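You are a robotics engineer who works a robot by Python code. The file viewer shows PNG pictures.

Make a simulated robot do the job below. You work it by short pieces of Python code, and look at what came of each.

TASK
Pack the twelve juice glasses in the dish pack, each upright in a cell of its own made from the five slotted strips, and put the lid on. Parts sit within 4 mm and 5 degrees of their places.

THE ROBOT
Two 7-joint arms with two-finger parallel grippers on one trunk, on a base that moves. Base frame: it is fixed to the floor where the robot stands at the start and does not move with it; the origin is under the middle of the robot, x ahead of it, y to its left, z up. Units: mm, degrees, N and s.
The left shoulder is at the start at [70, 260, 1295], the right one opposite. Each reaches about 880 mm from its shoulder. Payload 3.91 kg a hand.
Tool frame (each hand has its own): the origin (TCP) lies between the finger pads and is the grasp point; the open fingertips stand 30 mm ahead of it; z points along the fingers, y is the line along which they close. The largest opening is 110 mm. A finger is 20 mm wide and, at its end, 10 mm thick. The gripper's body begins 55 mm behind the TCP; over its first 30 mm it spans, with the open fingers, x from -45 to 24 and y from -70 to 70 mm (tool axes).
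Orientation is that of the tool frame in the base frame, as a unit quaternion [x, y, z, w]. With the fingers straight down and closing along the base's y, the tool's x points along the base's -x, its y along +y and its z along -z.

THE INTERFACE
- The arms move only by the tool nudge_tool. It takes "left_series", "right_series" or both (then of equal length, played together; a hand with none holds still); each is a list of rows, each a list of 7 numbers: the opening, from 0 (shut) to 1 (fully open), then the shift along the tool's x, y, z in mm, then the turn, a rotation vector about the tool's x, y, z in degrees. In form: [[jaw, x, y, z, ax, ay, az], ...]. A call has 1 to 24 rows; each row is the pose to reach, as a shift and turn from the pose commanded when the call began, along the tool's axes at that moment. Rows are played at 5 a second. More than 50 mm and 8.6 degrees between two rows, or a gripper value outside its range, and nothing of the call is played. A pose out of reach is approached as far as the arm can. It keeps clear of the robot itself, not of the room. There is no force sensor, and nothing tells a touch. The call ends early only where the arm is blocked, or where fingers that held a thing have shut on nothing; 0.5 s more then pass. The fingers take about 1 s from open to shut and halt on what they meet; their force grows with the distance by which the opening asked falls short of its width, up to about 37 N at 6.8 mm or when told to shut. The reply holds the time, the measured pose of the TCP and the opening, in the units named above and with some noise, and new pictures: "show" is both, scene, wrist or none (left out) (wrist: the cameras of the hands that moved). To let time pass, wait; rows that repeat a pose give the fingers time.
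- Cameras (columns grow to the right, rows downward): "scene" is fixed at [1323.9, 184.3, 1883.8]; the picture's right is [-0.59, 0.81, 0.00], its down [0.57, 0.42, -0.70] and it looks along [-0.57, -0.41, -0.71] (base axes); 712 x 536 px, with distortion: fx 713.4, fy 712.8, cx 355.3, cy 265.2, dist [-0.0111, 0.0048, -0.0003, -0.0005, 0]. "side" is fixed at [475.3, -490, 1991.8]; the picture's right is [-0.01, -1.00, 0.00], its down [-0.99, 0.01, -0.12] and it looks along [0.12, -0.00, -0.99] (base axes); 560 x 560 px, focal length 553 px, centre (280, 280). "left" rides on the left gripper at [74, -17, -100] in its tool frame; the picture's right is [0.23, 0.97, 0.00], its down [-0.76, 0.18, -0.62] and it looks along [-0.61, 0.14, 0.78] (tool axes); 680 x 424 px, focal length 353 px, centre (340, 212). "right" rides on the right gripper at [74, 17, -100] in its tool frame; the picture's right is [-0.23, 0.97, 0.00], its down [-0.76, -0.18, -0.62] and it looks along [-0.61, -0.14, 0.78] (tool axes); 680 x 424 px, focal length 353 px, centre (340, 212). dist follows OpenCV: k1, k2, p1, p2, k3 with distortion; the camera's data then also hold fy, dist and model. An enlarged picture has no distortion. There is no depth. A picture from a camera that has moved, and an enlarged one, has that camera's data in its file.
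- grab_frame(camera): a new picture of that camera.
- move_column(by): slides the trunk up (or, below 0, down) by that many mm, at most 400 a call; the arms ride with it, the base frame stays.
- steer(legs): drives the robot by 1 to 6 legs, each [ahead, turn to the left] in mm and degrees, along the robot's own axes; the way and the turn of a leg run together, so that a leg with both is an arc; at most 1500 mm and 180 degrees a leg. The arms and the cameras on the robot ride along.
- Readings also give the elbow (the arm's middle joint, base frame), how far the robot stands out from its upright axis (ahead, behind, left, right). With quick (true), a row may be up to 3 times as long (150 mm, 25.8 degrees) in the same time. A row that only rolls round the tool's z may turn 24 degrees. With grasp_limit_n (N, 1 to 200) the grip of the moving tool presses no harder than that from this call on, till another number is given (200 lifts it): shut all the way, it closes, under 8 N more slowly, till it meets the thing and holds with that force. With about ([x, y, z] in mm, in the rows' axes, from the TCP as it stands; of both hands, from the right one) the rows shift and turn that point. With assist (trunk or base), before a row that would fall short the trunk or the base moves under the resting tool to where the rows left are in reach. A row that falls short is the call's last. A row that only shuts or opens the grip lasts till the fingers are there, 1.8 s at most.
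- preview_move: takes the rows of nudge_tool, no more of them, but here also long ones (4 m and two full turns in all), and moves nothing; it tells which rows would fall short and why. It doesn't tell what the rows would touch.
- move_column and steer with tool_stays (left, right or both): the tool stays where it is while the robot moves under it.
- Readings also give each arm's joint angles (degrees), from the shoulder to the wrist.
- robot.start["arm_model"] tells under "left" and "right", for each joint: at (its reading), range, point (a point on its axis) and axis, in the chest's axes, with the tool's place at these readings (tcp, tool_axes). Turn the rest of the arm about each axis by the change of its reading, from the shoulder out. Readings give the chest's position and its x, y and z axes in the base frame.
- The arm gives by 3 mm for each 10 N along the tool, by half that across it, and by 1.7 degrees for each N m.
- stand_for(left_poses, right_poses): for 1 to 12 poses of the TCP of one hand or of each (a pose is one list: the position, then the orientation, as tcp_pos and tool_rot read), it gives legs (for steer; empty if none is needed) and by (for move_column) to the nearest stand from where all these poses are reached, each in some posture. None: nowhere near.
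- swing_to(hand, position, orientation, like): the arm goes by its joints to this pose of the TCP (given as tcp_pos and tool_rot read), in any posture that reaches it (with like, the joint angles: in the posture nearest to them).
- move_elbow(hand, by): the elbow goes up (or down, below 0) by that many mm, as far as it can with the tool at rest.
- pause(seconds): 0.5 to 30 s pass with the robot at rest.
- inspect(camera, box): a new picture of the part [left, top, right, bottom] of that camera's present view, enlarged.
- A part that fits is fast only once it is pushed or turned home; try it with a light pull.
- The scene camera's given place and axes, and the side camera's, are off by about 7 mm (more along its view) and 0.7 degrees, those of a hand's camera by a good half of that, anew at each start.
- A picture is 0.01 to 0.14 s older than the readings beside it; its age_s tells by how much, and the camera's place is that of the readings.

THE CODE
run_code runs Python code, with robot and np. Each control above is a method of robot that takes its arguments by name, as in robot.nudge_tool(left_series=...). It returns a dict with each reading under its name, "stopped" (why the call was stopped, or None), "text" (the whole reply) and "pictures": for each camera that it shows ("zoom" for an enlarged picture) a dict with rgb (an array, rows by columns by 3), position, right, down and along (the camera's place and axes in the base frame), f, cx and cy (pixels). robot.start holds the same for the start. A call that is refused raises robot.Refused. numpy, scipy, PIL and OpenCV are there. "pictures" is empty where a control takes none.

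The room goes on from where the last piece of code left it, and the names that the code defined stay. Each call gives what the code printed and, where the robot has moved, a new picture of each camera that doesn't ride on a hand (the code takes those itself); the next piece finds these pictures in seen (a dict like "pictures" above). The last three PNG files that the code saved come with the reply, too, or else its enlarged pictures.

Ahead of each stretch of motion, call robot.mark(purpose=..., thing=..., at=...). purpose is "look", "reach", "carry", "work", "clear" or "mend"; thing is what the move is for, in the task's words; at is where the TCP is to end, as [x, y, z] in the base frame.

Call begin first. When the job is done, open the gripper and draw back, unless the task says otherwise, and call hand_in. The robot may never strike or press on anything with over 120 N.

Request:
begin()

```text
The code runs in /workdir/runs/start0.
time: 0.0
left_tcp_pos: [456.7, -14.1, 1221.9]
left_tool_rot: [0.0, 1.0, 0.0, 0.0]
left_gripper_width: 110.0
left_joint angles: [129.3, -1.8, -107.0, 95.9, -67.2, 37.3, -170.6]
left_elbow: [368.5, 216.5, 1529.3]
right_tcp_pos: [385.9, -407.3, 1199.3]
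right_tool_rot: [0.001, 1.0, 0.0, 0.0]
right_gripper_width: 110.0
right_joint angles: [-20.9, 130.1, 28.2, 128.1, -66.1, 29.2, 151.8]
right_elbow: [186.0, -540.3, 1524.7]
trunk travel left (down, up): [-805.0, 135.0]
robot x, y, heading: [0.3, -0.5, -0.2]
stands out: [505.0, 284.0, 323.0, 623.0]
chest position: [0.5, -0.8, 1295.3]
chest axes: [[1.0, 0.0, -0.0001], [0.0, 1.0, 0.0002], [0.0001, -0.0002, 1.0]]
at 0 s; pictures: scene, side
```

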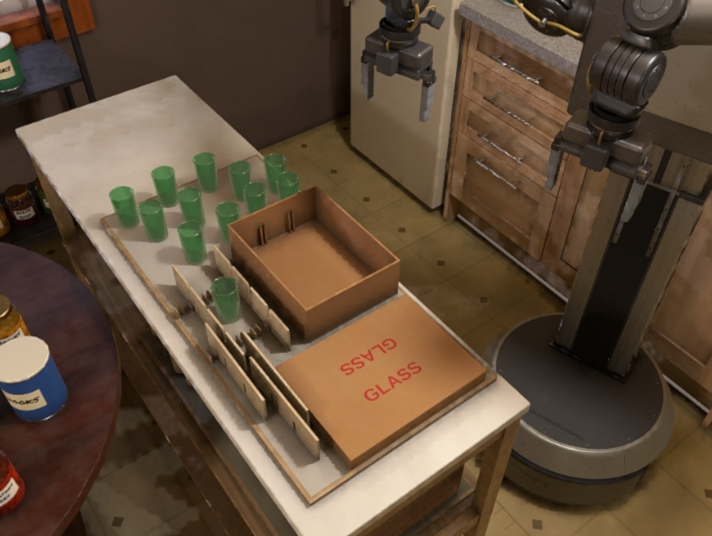

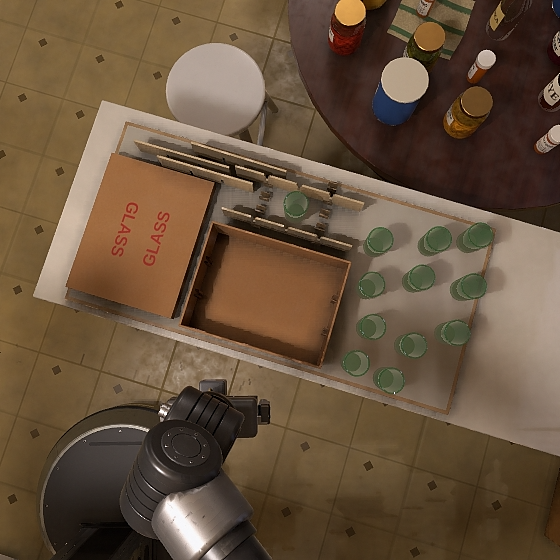

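```python
print(robot.start.keys())
print(robot.start['text'])
print(robot.start['arm_model'])
for k,v in robot.start['pictures'].items():
    print(k,{a:b for a,b in v.items() if a!='rgb'})
from PIL import Image
def save(p,name):
    Image.fromarray(p['rgb']).save(name)
r=robot.inspect(camera='scene',box=[150,160,420,380]); z=r['pictures']['zoom']; print({a:b for a,b in z.items() if a!='rgb'}, z['rgb'].shape); save(z,'a.png')
r=robot.inspect(camera='scene',box=[160,230,340,470]); z=r['pictures']['zoom']; save(z,'b.png')
r=robot.inspect(camera='side',box=[120,120,380,380]); z=r['pictures']['zoom']; save(z,'c.png');print({a:b for a,b in z.items() if a!='rgb'}, z['rgb'].shape)
```

```text
dict_keys(['stopped', 'text', 'time', 'left_tcp_pos', 'left_tool_rot', 'left_gripper_width', 'left_joint angles', 'left_elbow', 'right_tcp_pos', 'right_tool_rot', 'right_gripper_width', 'right_joint angles', 'right_elbow', 'trunk travel left (down, up)', 'robot x, y, heading', 'stands out', 'chest position', 'chest axes', 'pictures', 'arm_model'])
time: 0.0
left_tcp_pos: [456.7, -14.1, 1221.9]
left_tool_rot: [0.0, 1.0, 0.0, 0.0]
left_gripper_width: 110.0
left_joint angles: [129.3, -1.8, -107.0, 95.9, -67.2, 37.3, -170.6]
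left_elbow: [368.5, 216.5, 1529.3]
right_tcp_pos: [385.9, -407.3, 1199.3]
right_tool_rot: [0.001, 1.0, 0.0, 0.0]
right_gripper_width: 110.0
right_joint angles: [-20.9, 130.1, 28.2, 128.1, -66.1, 29.2, 151.8]
right_elbow: [186.0, -540.3, 1524.7]
trunk travel left (down, up): [-805.0, 135.0]
robot x, y, heading: [0.3, -0.5, -0.2]
stands out: [505.0, 284.0, 323.0, 623.0]
chest position: [0.5, -0.8, 1295.3]
chest axes: [[1.0, 0.0, -0.0001], [0.0, 1.0, 0.0002], [0.0001, -0.0002, 1.0]]
{'left': {'at': [129.34, -1.82, -107.0, 95.91, -67.16, 37.25, -170.59], 'range': [[-66.0, 170.0], [-23.0, 147.0], [-147.0, 147.0], [2.0, 144.0], [-84.0, 84.0], [-115.0, 115.0], [-172.0, 172.0]], 'point': [[69.8, 188.1, 0.0], [69.8, 260.4, 0.0], [157.5, 256.8, 72.0], [367.3, 218.8, 232.3], [410.5, -5.1, 179.3], [456.8, -12.8, 117.6], [456.8, -12.8, 62.6]], 'axis': [[0.0, -1.0, 0.0002], [-0.6341, 0.0002, 0.7733], [-0.7729, 0.0317, -0.6338], [0.6136, 0.292, -0.7336], [-0.7854, 0.1299, -0.6052], [0.1632, 0.9866, 0.0], [0.0002, -0.0001, 1.0]], 'slides': [False, False, False, False, False, False, False], 'tcp': [456.8, -12.8, -72.4], 'tool_axes': [[-1.0, -0.0004, 0.0002], [-0.0004, 1.0, 0.0001], [-0.0002, 0.0001, -1.0]]}, 'right': {'at': [-20.88, 130.14, 28.2, 128.12, -66.11, 29.21, 151.78], 'range': [[-66.0, 170.0], [-23.0, 147.0], [-147.0, 147.0], [2.0, 144.0], [-84.0, 84.0], [-115.0, 115.0], [-172.0, 172.0]], 'point': [[69.8, -187.5, 0.1], [69.8, -259.9, 0.1], [95.9, -346.7, 68.5], [186.2, -539.7, 228.9], [351.0, -387.4, 162.0], [384.4, -405.3, 94.4], [384.4, -405.3, 39.4]], 'axis': [[0.0, -1.0, 0.0002], [-0.9344, 0.0001, 0.3563], [0.2296, -0.7644, 0.6025], [-0.2016, 0.5682, 0.7978], [0.7684, -0.4133, 0.4886], [0.4737, 0.8807, 0.0], [0.0005, -0.0003, -1.0]], 'slides': [False, False, False, False, False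, False, False], 'tcp': [384.5, -405.4, -95.6], 'tool_axes': [[-1.0, 0.001, -0.0005], [0.001, 1.0, -0.0003], [0.0005, -0.0003, -1.0]]}}
scene {'position': array([1323.9,  184.3, 1883.8]), 'right': array([-0.5898,  0.8076,  0.    ]), 'down': array([ 0.5746,  0.4197, -0.7026]), 'along': array([-0.5674, -0.4144, -0.7116]), 'f': 713.4, 'cx': 355.3, 'cy': 265.2, 'fy': 712.8, 'dist': array([-0.0111,  0.0048, -0.0003, -0.0005,  0.    ]), 'model': 'radial', 'age_s': 0.097}
right {'position': array([ 310.7, -389.4, 1299.2]), 'right': array([0.2275, 0.9737, 0.001 ]), 'down': array([ 0.7608, -0.1785,  0.6239]), 'along': array([ 0.6077, -0.1412, -0.7815]), 'f': 353.1, 'cx': 340.0, 'cy': 212.0, 'age_s': 0.035}
left {'position': array([ 382.9,  -30.6, 1322.5]), 'right': array([-2.267e-01,  9.740e-01, -4.000e-04]), 'down': array([0.7618, 0.1776, 0.6229]), 'along': array([ 0.6069,  0.1409, -0.7823]), 'f': 353.1, 'cx': 340.0, 'cy': 212.0, 'age_s': 0.016}
side {'position': array([ 475.3, -490. , 1991.8]), 'right': array([-0.0082, -1.    ,  0.    ]), 'down': array([-0.9931,  0.0082, -0.1172]), 'along': array([ 0.1172, -0.001 , -0.9931]), 'f': 552.6, 'cx': 280.0, 'cy': 280.0, 'age_s': 0.082}
{'position': array([1323.9,  184.3, 1883.8]), 'right': array([-0.5898,  0.8076,  0.    ]), 'down': array([ 0.5746,  0.4197, -0.7026]), 'along': array([-0.5674, -0.4144, -0.7116]), 'f': 1744.4, 'cx': 528.0, 'cy': 257.5, 'age_s': 0.097} (539, 712, 3)
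{'position': array([ 475.3, -490. , 1991.8]), 'right': array([-0.0082, -1.    ,  0.    ]), 'down': array([-0.9931,  0.0082, -0.1172]), 'along': array([ 0.1172, -0.001 , -0.9931]), 'f': 1190.2, 'cx': 344.6, 'cy': 344.6, 'age_s': 0.082} (560, 560, 3)
at 0 s; pictures: a.png, b.png, c.png
```

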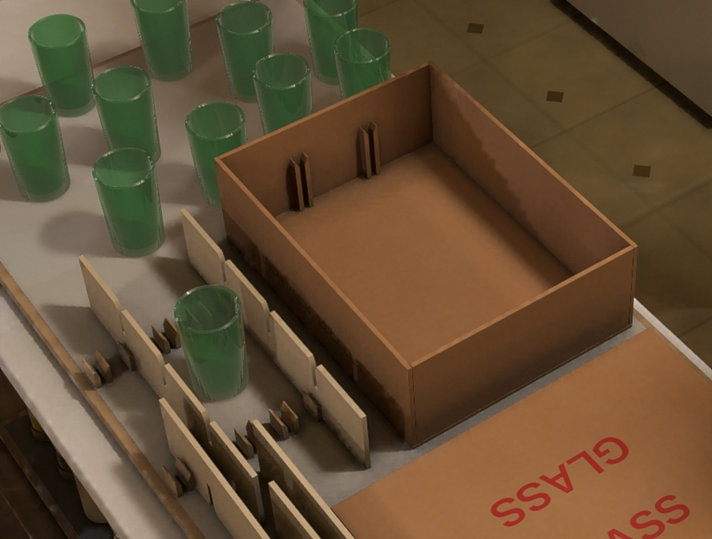

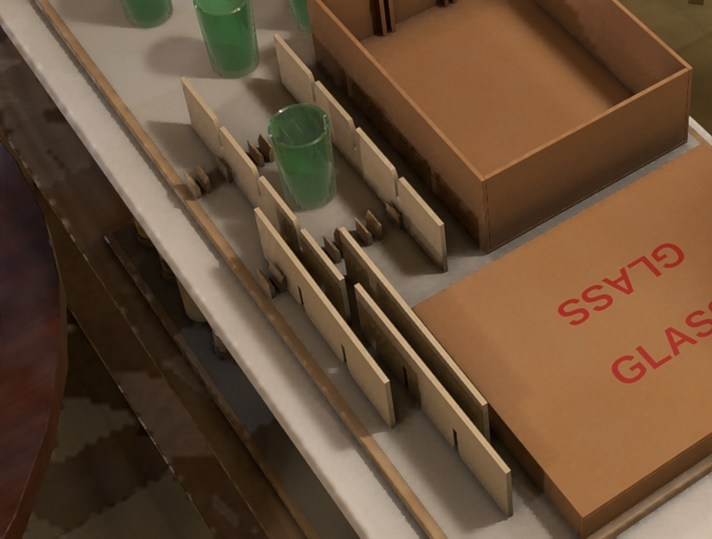

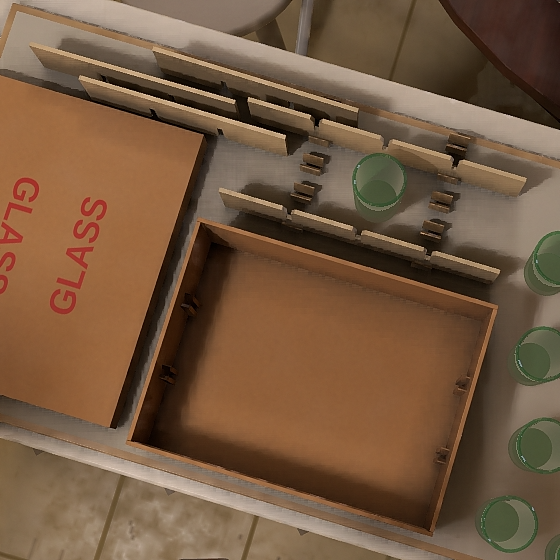

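```python
def zoom(cam,box,name=None):
    z=robot.inspect(camera=cam,box=box)['pictures']['zoom']
    if name: save(z,name)
    return z
z1=zoom('side',[125,120,255,250],'a.png')
z2=zoom('side',[240,150,370,280],'b.png')
L0=robot.grab_frame(camera='left')['pictures']['left']; R0=robot.grab_frame(camera='right')['pictures']['right']
Image.fromarray(np.vstack([L0['rgb'],R0['rgb']])).save('c.png')
```

```text
at 0 s; pictures: a.png, b.png, c.png
```

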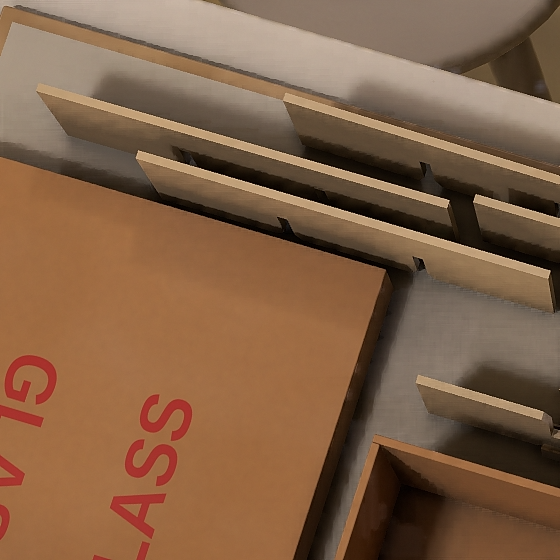

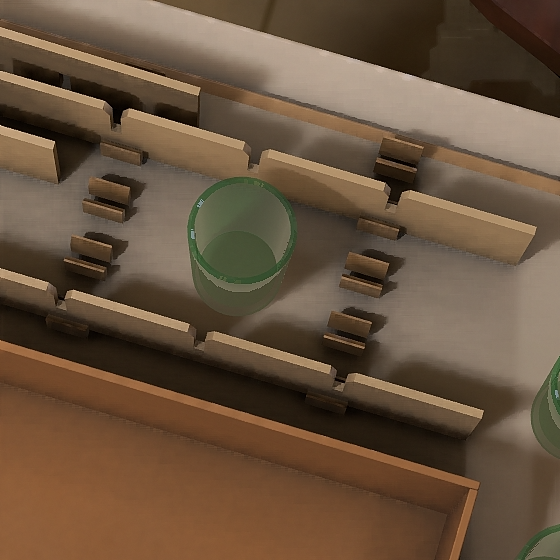

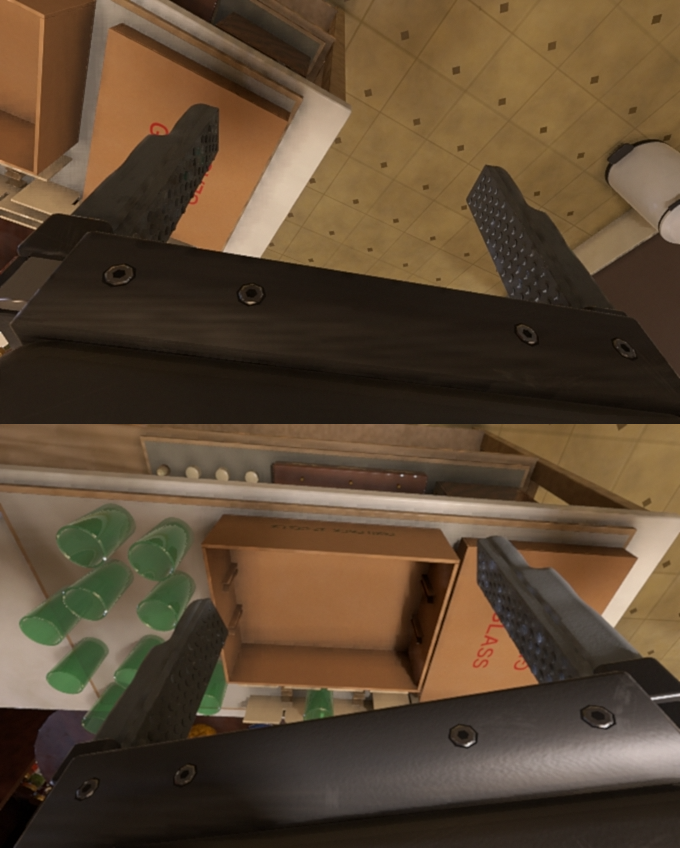

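```python
import cv2
from scipy.spatial.transform import Rotation as Rot
from scipy.optimize import least_squares
np.set_printoptions(precision=1,suppress=True,linewidth=150)
def camR(p):
    M=np.array([p['right'],p['down'],p['along']],float).T
    u,s,vt=np.linalg.svd(M); return u@vt
def ray(p,uv):
    if 'dist' in p and p['dist'] is not None:
        K=np.array([[p['f'],0,p['cx']],[0,p.get('fy',p['f']),p['cy']],[0,0,1]])
        n=cv2.undistortPoints(np.array([[uv]],float),K,np.array(p['dist']))[0,0]
    else: n=[(uv[0]-p['cx'])/p['f'],(uv[1]-p['cy'])/p['f']]
    d=camR(p)@np.array([n[0],n[1],1]); return np.array(p['position'],float),d/np.linalg.norm(d)
def proj(p,X):
    X=np.atleast_2d(np.array(X,float)); c=(X-p['position'])@camR(p)
    if 'dist' in p and p['dist'] is not None:
        K=np.array([[p['f'],0,p['cx']],[0,p.get('fy',p['f']),p['cy']],[0,0,1]])
        return cv2.projectPoints(c,np.zeros(3),np.zeros(3),K,np.array(p['dist']))[0][:,0]
    return np.c_[p['cx']+p['f']*c[:,0]/c[:,2],p['cy']+p['f']*c[:,1]/c[:,2]]
def tri(obs):
    A=np.zeros((3,3));b=np.zeros(3);rs=[ray(p,uv) for p,uv in obs]
    for o,d in rs:
        M=np.eye(3)-np.outer(d,d);A+=M;b+=M@o
    X=np.linalg.solve(A,b)
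    return X,np.array([np.linalg.norm(np.cross(X-o,d)) for o,d in rs])
def onz(p,uv,z):
    o,d=ray(p,uv);return o+d*(z-o[2])/d[2]
za=zoom('scene',[150,160,420,380]); zc=zoom('side',[120,120,380,380])
for a,c,r in [((411,367),(199,221),(421,266)),((216,159),(497,305),(226,257)),((430,64),(434,535),(204,119)),((637,246),(127,443),(460,136))]:
    print(tri([(za,a),(zc,c)]),tri([(za,a),(zc,c),(R0,r)]))
zr=zoom('right',[180,60,500,300],'a.png'); print({a:b for a,b in zr.items() if a!='rgb'},zr['rgb'].shape)
zb=zoom('scene',[220,175,340,265],'b.png')
zd=zoom('scene',[270,270,510,480],'c.png')
```

```text
(array([ 712.5, -363. ,  946. ]), array([1.9, 1.9])) (array([ 712.2, -362.4,  945.3]), array([2.6, 1.2, 1.5]))
(array([ 633.7, -627.5,  946.4]), array([1.1, 1.1])) (array([ 632.1, -629.7,  943.7]), array([0.9, 3. , 2.6]))
(array([ 432.2, -568.8,  939.9]), array([1.4, 1.4])) (array([ 432.2, -568.5,  939.6]), array([1.7, 1.2, 0.7]))
(array([ 514.8, -301.2,  944.9]), array([2.1, 2.1])) (array([ 514.1, -301.1,  943.7]), array([2.5, 1.9, 0.9]))
{'position': array([ 310.7, -389.4, 1299.2]), 'right': array([0.2, 1. , 0. ]), 'down': array([ 0.8, -0.2,  0.6]), 'along': array([ 0.6, -0.1, -0.8]), 'f': 623.8, 'cx': 340.0, 'cy': 268.5, 'age_s': 0.035} (424, 680, 3)
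at 0 s; pictures: a.png, b.png, c.png
```

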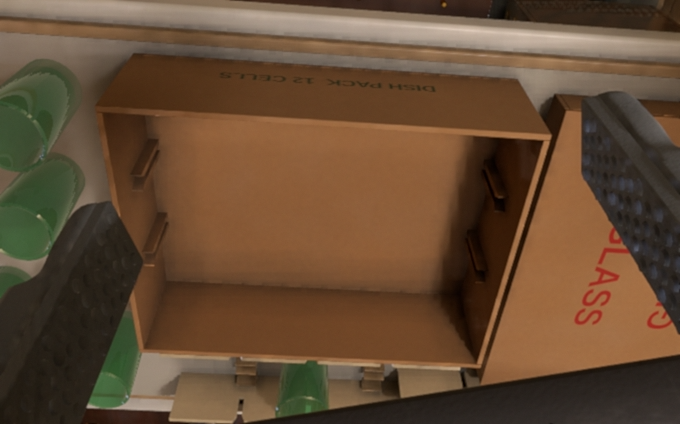

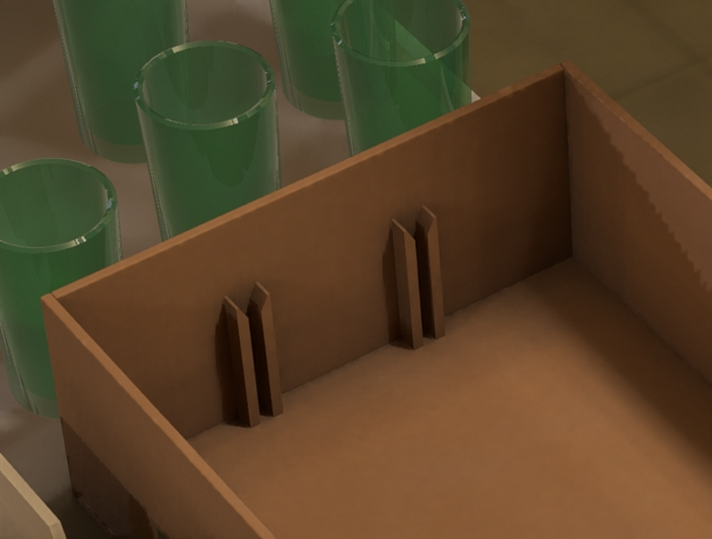

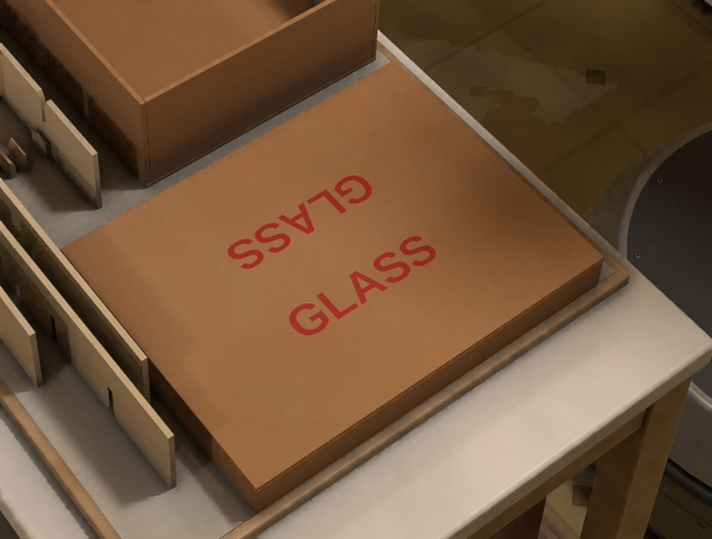

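```python
import time
SZ={'scene':(712,536),'side':(560,560),'left':(680,424),'right':(680,424)}
def mosaic(cam,box=None,s=4):
    p=robot.grab_frame(camera=cam)['pictures'][cam]
    W,H=SZ[cam]
    if box is None: box=[0,0,W,H]
    l,t,r,b=box
    out=np.zeros((int((b-t)*s),int((r-l)*s),3),np.uint8)
    f=p['f']*s;cx=(p['cx']-l)*s;cy=(p['cy']-t)*s
    tw,th=W/s,H/s
    nx=max(1,int(np.ceil((r-l-6)/(tw-6))));ny=max(1,int(np.ceil((b-t-6)/(th-6))))
    ps=[]
    for y in (np.linspace(t,b-th,ny) if ny>1 else [min(t,H-th)]):
        for x in (np.linspace(l,r-tw,nx) if nx>1 else [min(l,W-tw)]):
            z=robot.inspect(camera=cam,box=[int(round(x)),int(round(y)),int(round(x+tw)),int(round(y+th))])['pictures']['zoom']
            k=f/z['f'];M=np.array([[k,0,cx-k*z['cx']],[0,k,cy-k*z['cy']]])
            w=cv2.warpAffine(z['rgb'],M,out.shape[1::-1],flags=cv2.INTER_LINEAR)
            m=cv2.warpAffine(np.full(z['rgb'].shape[:2],255,np.uint8),M,out.shape[1::-1])>254
            out[m]=w[m];ps.append(z)
    d={k:np.mean([z[k] for z in ps],0) for k in('position','right','down','along')}
    d.update(rgb=out,f=f,cx=cx,cy=cy,cam=cam);return d
t0=time.time()
MS=mosaic('scene',[90,130,530,530],5); print(time.time()-t0)
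MD=mosaic('side',[30,90,520,430],5); print(time.time()-t0)
MR=mosaic('right',[0,0,680,330],3); print(time.time()-t0)
ML=mosaic('left',[0,0,680,330],3); print(time.time()-t0)
save(MS,'a.png');save(MD,'b.png');save(MR,'c.png')
```

```text
15.674835205078125
28.11625838279724
35.6272075176239
42.98423171043396
at 0 s; pictures: none, as the robot has not moved
```

View /workdir/runs/start0/a.png

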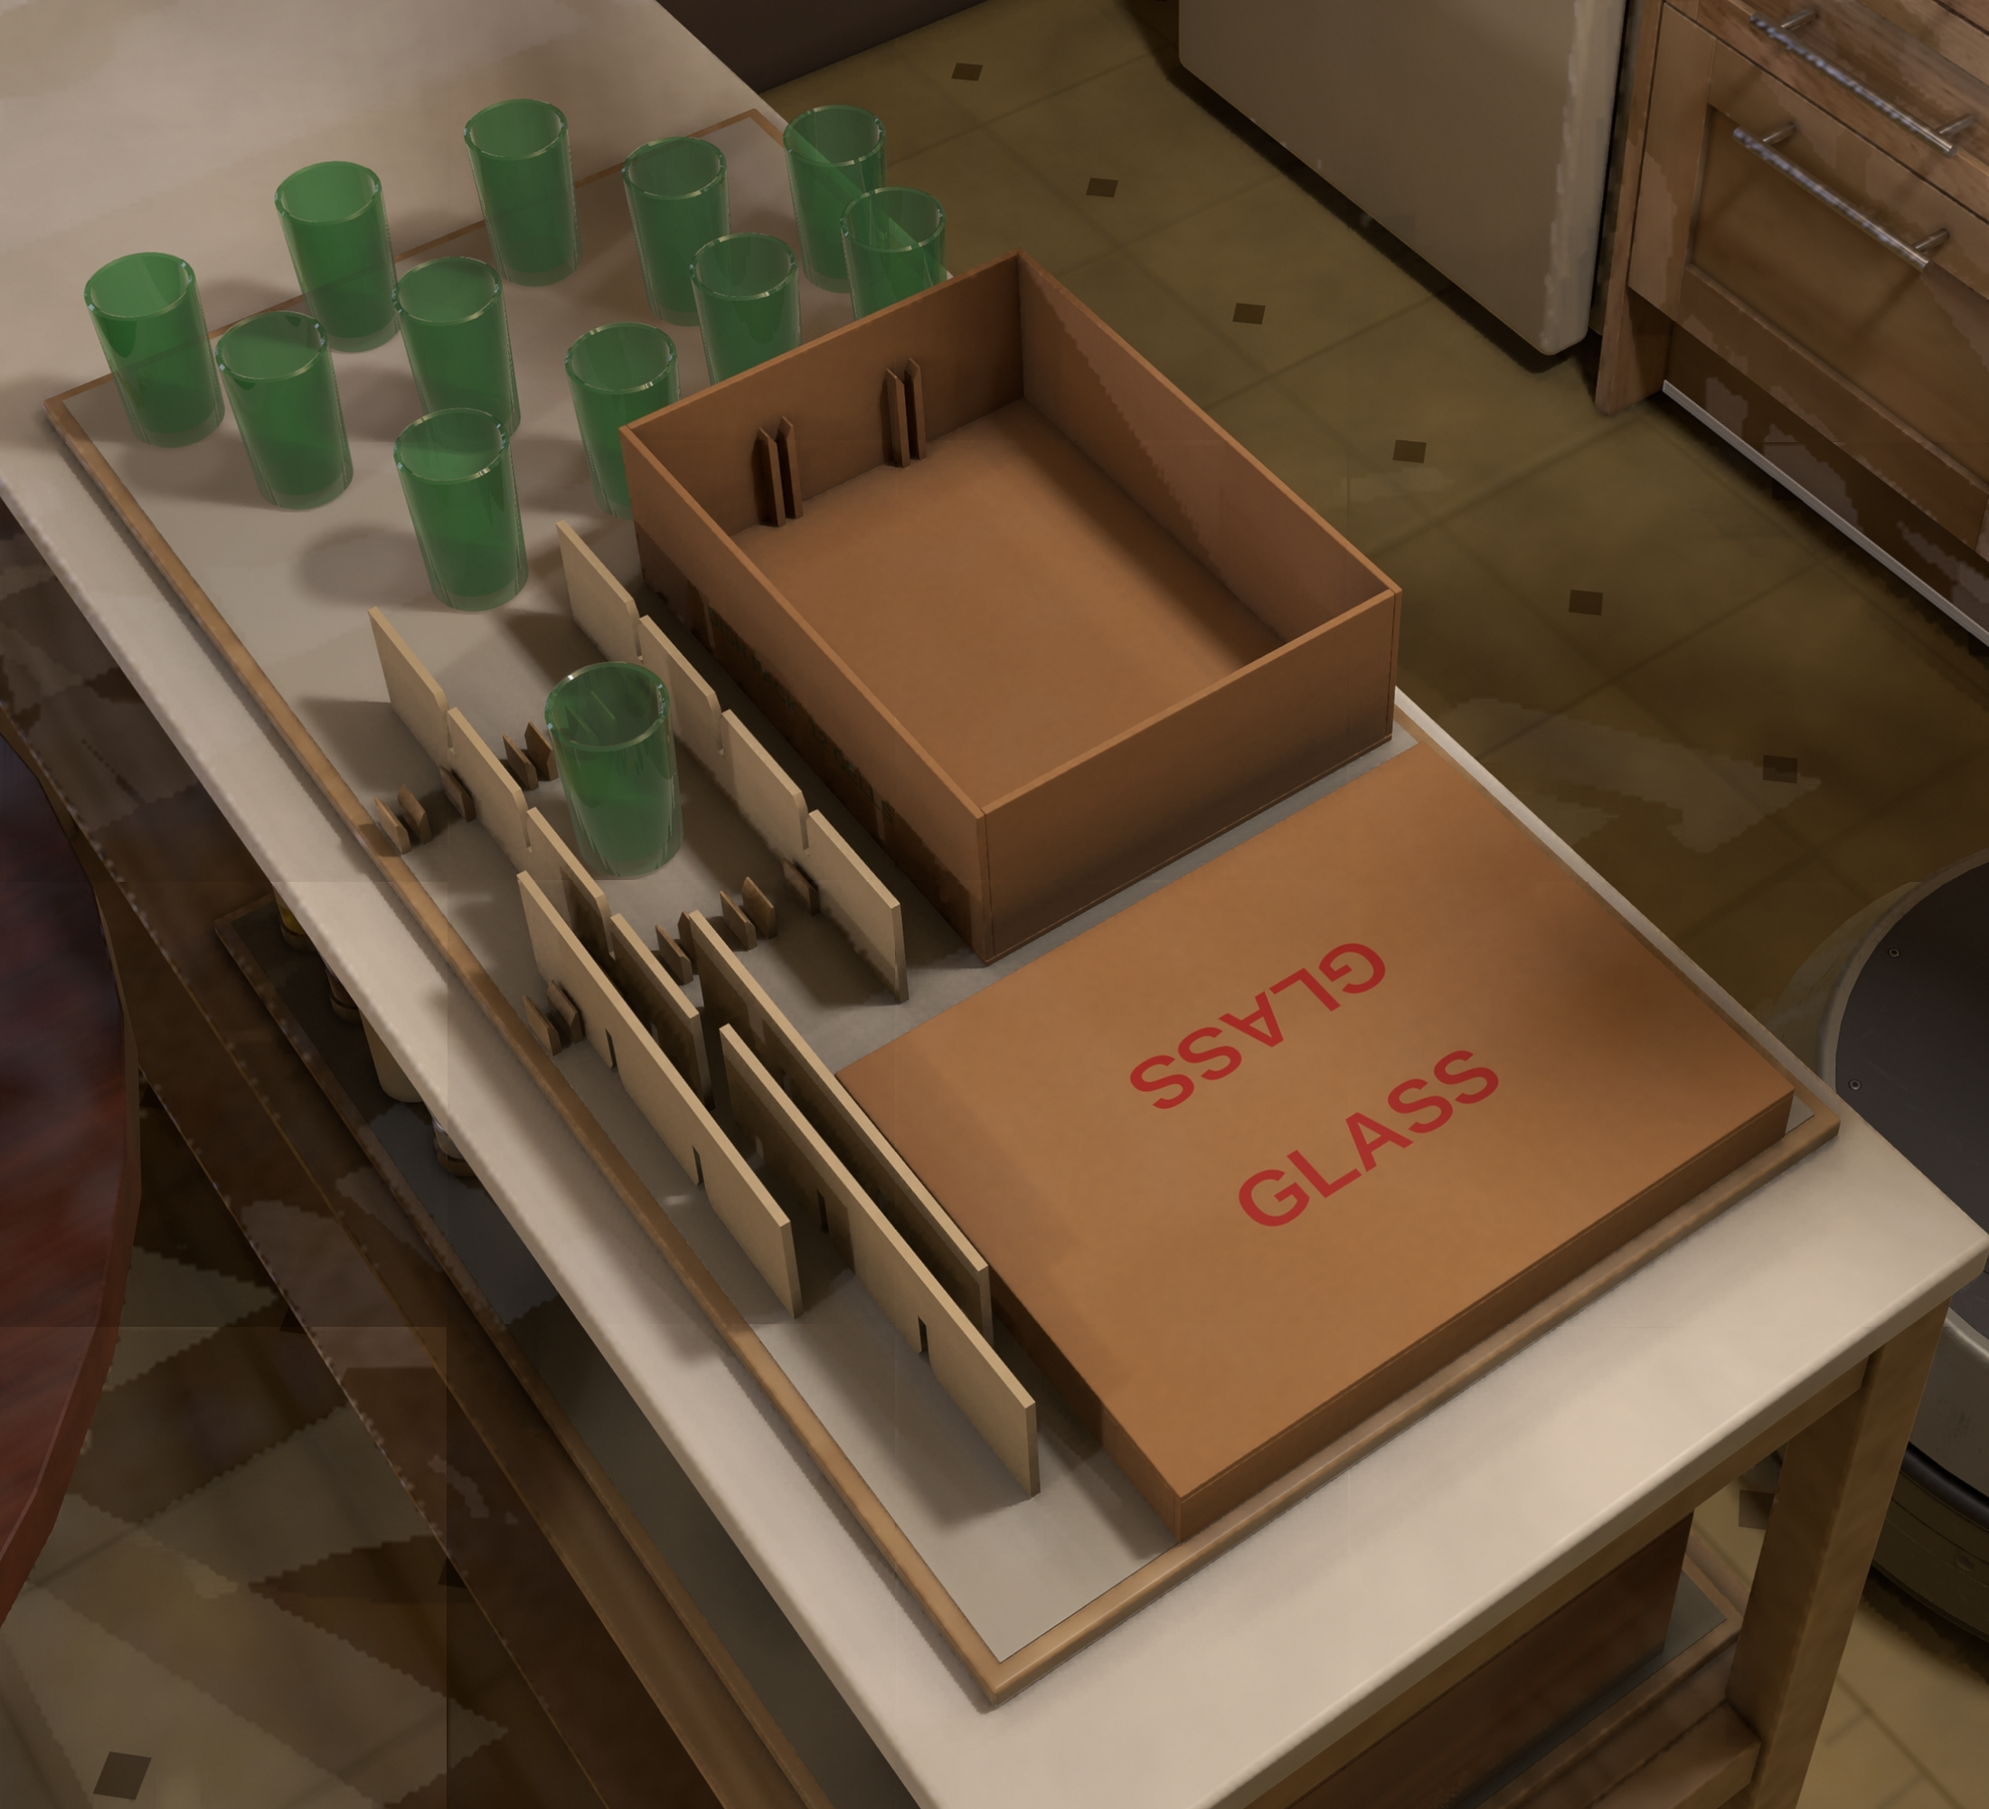

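View /workdir/runs/start0/b.png

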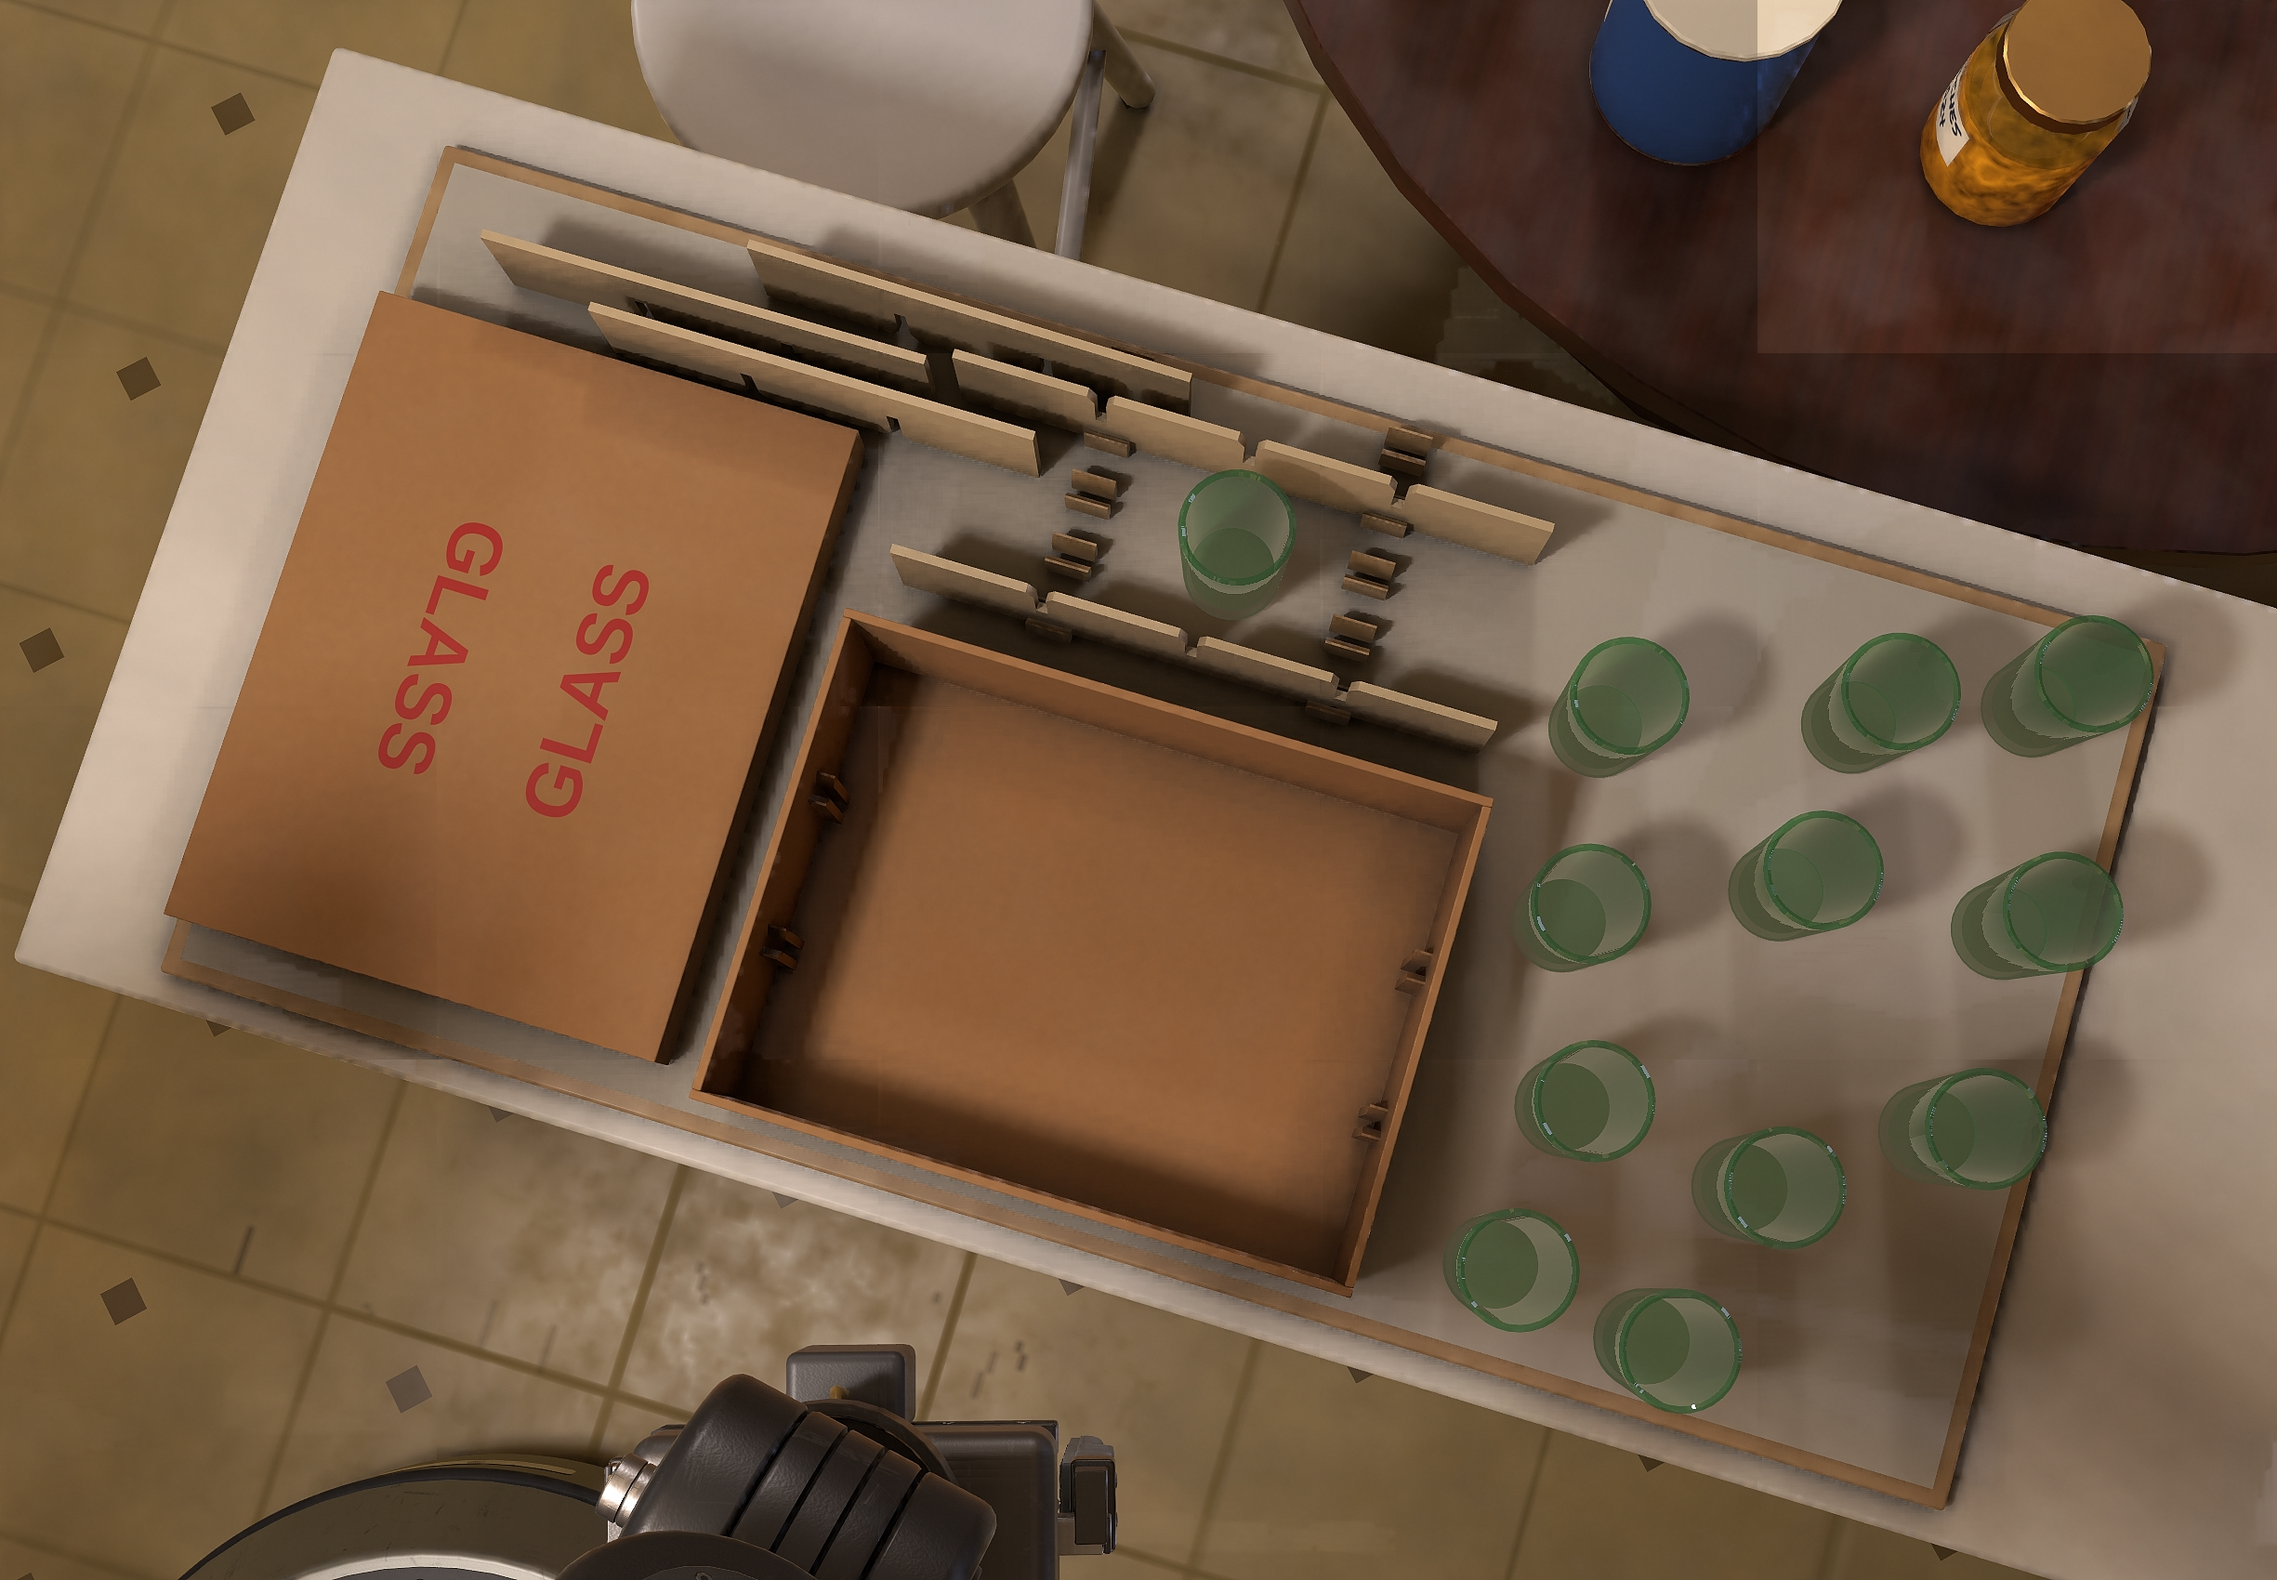

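```python
save(ML,'ml.png');save(MR,'mr.png')
GS=mosaic('scene',[340,0,712,240],5);save(GS,'gs.png')
```

```text
at 0 s; pictures: gs.png
```

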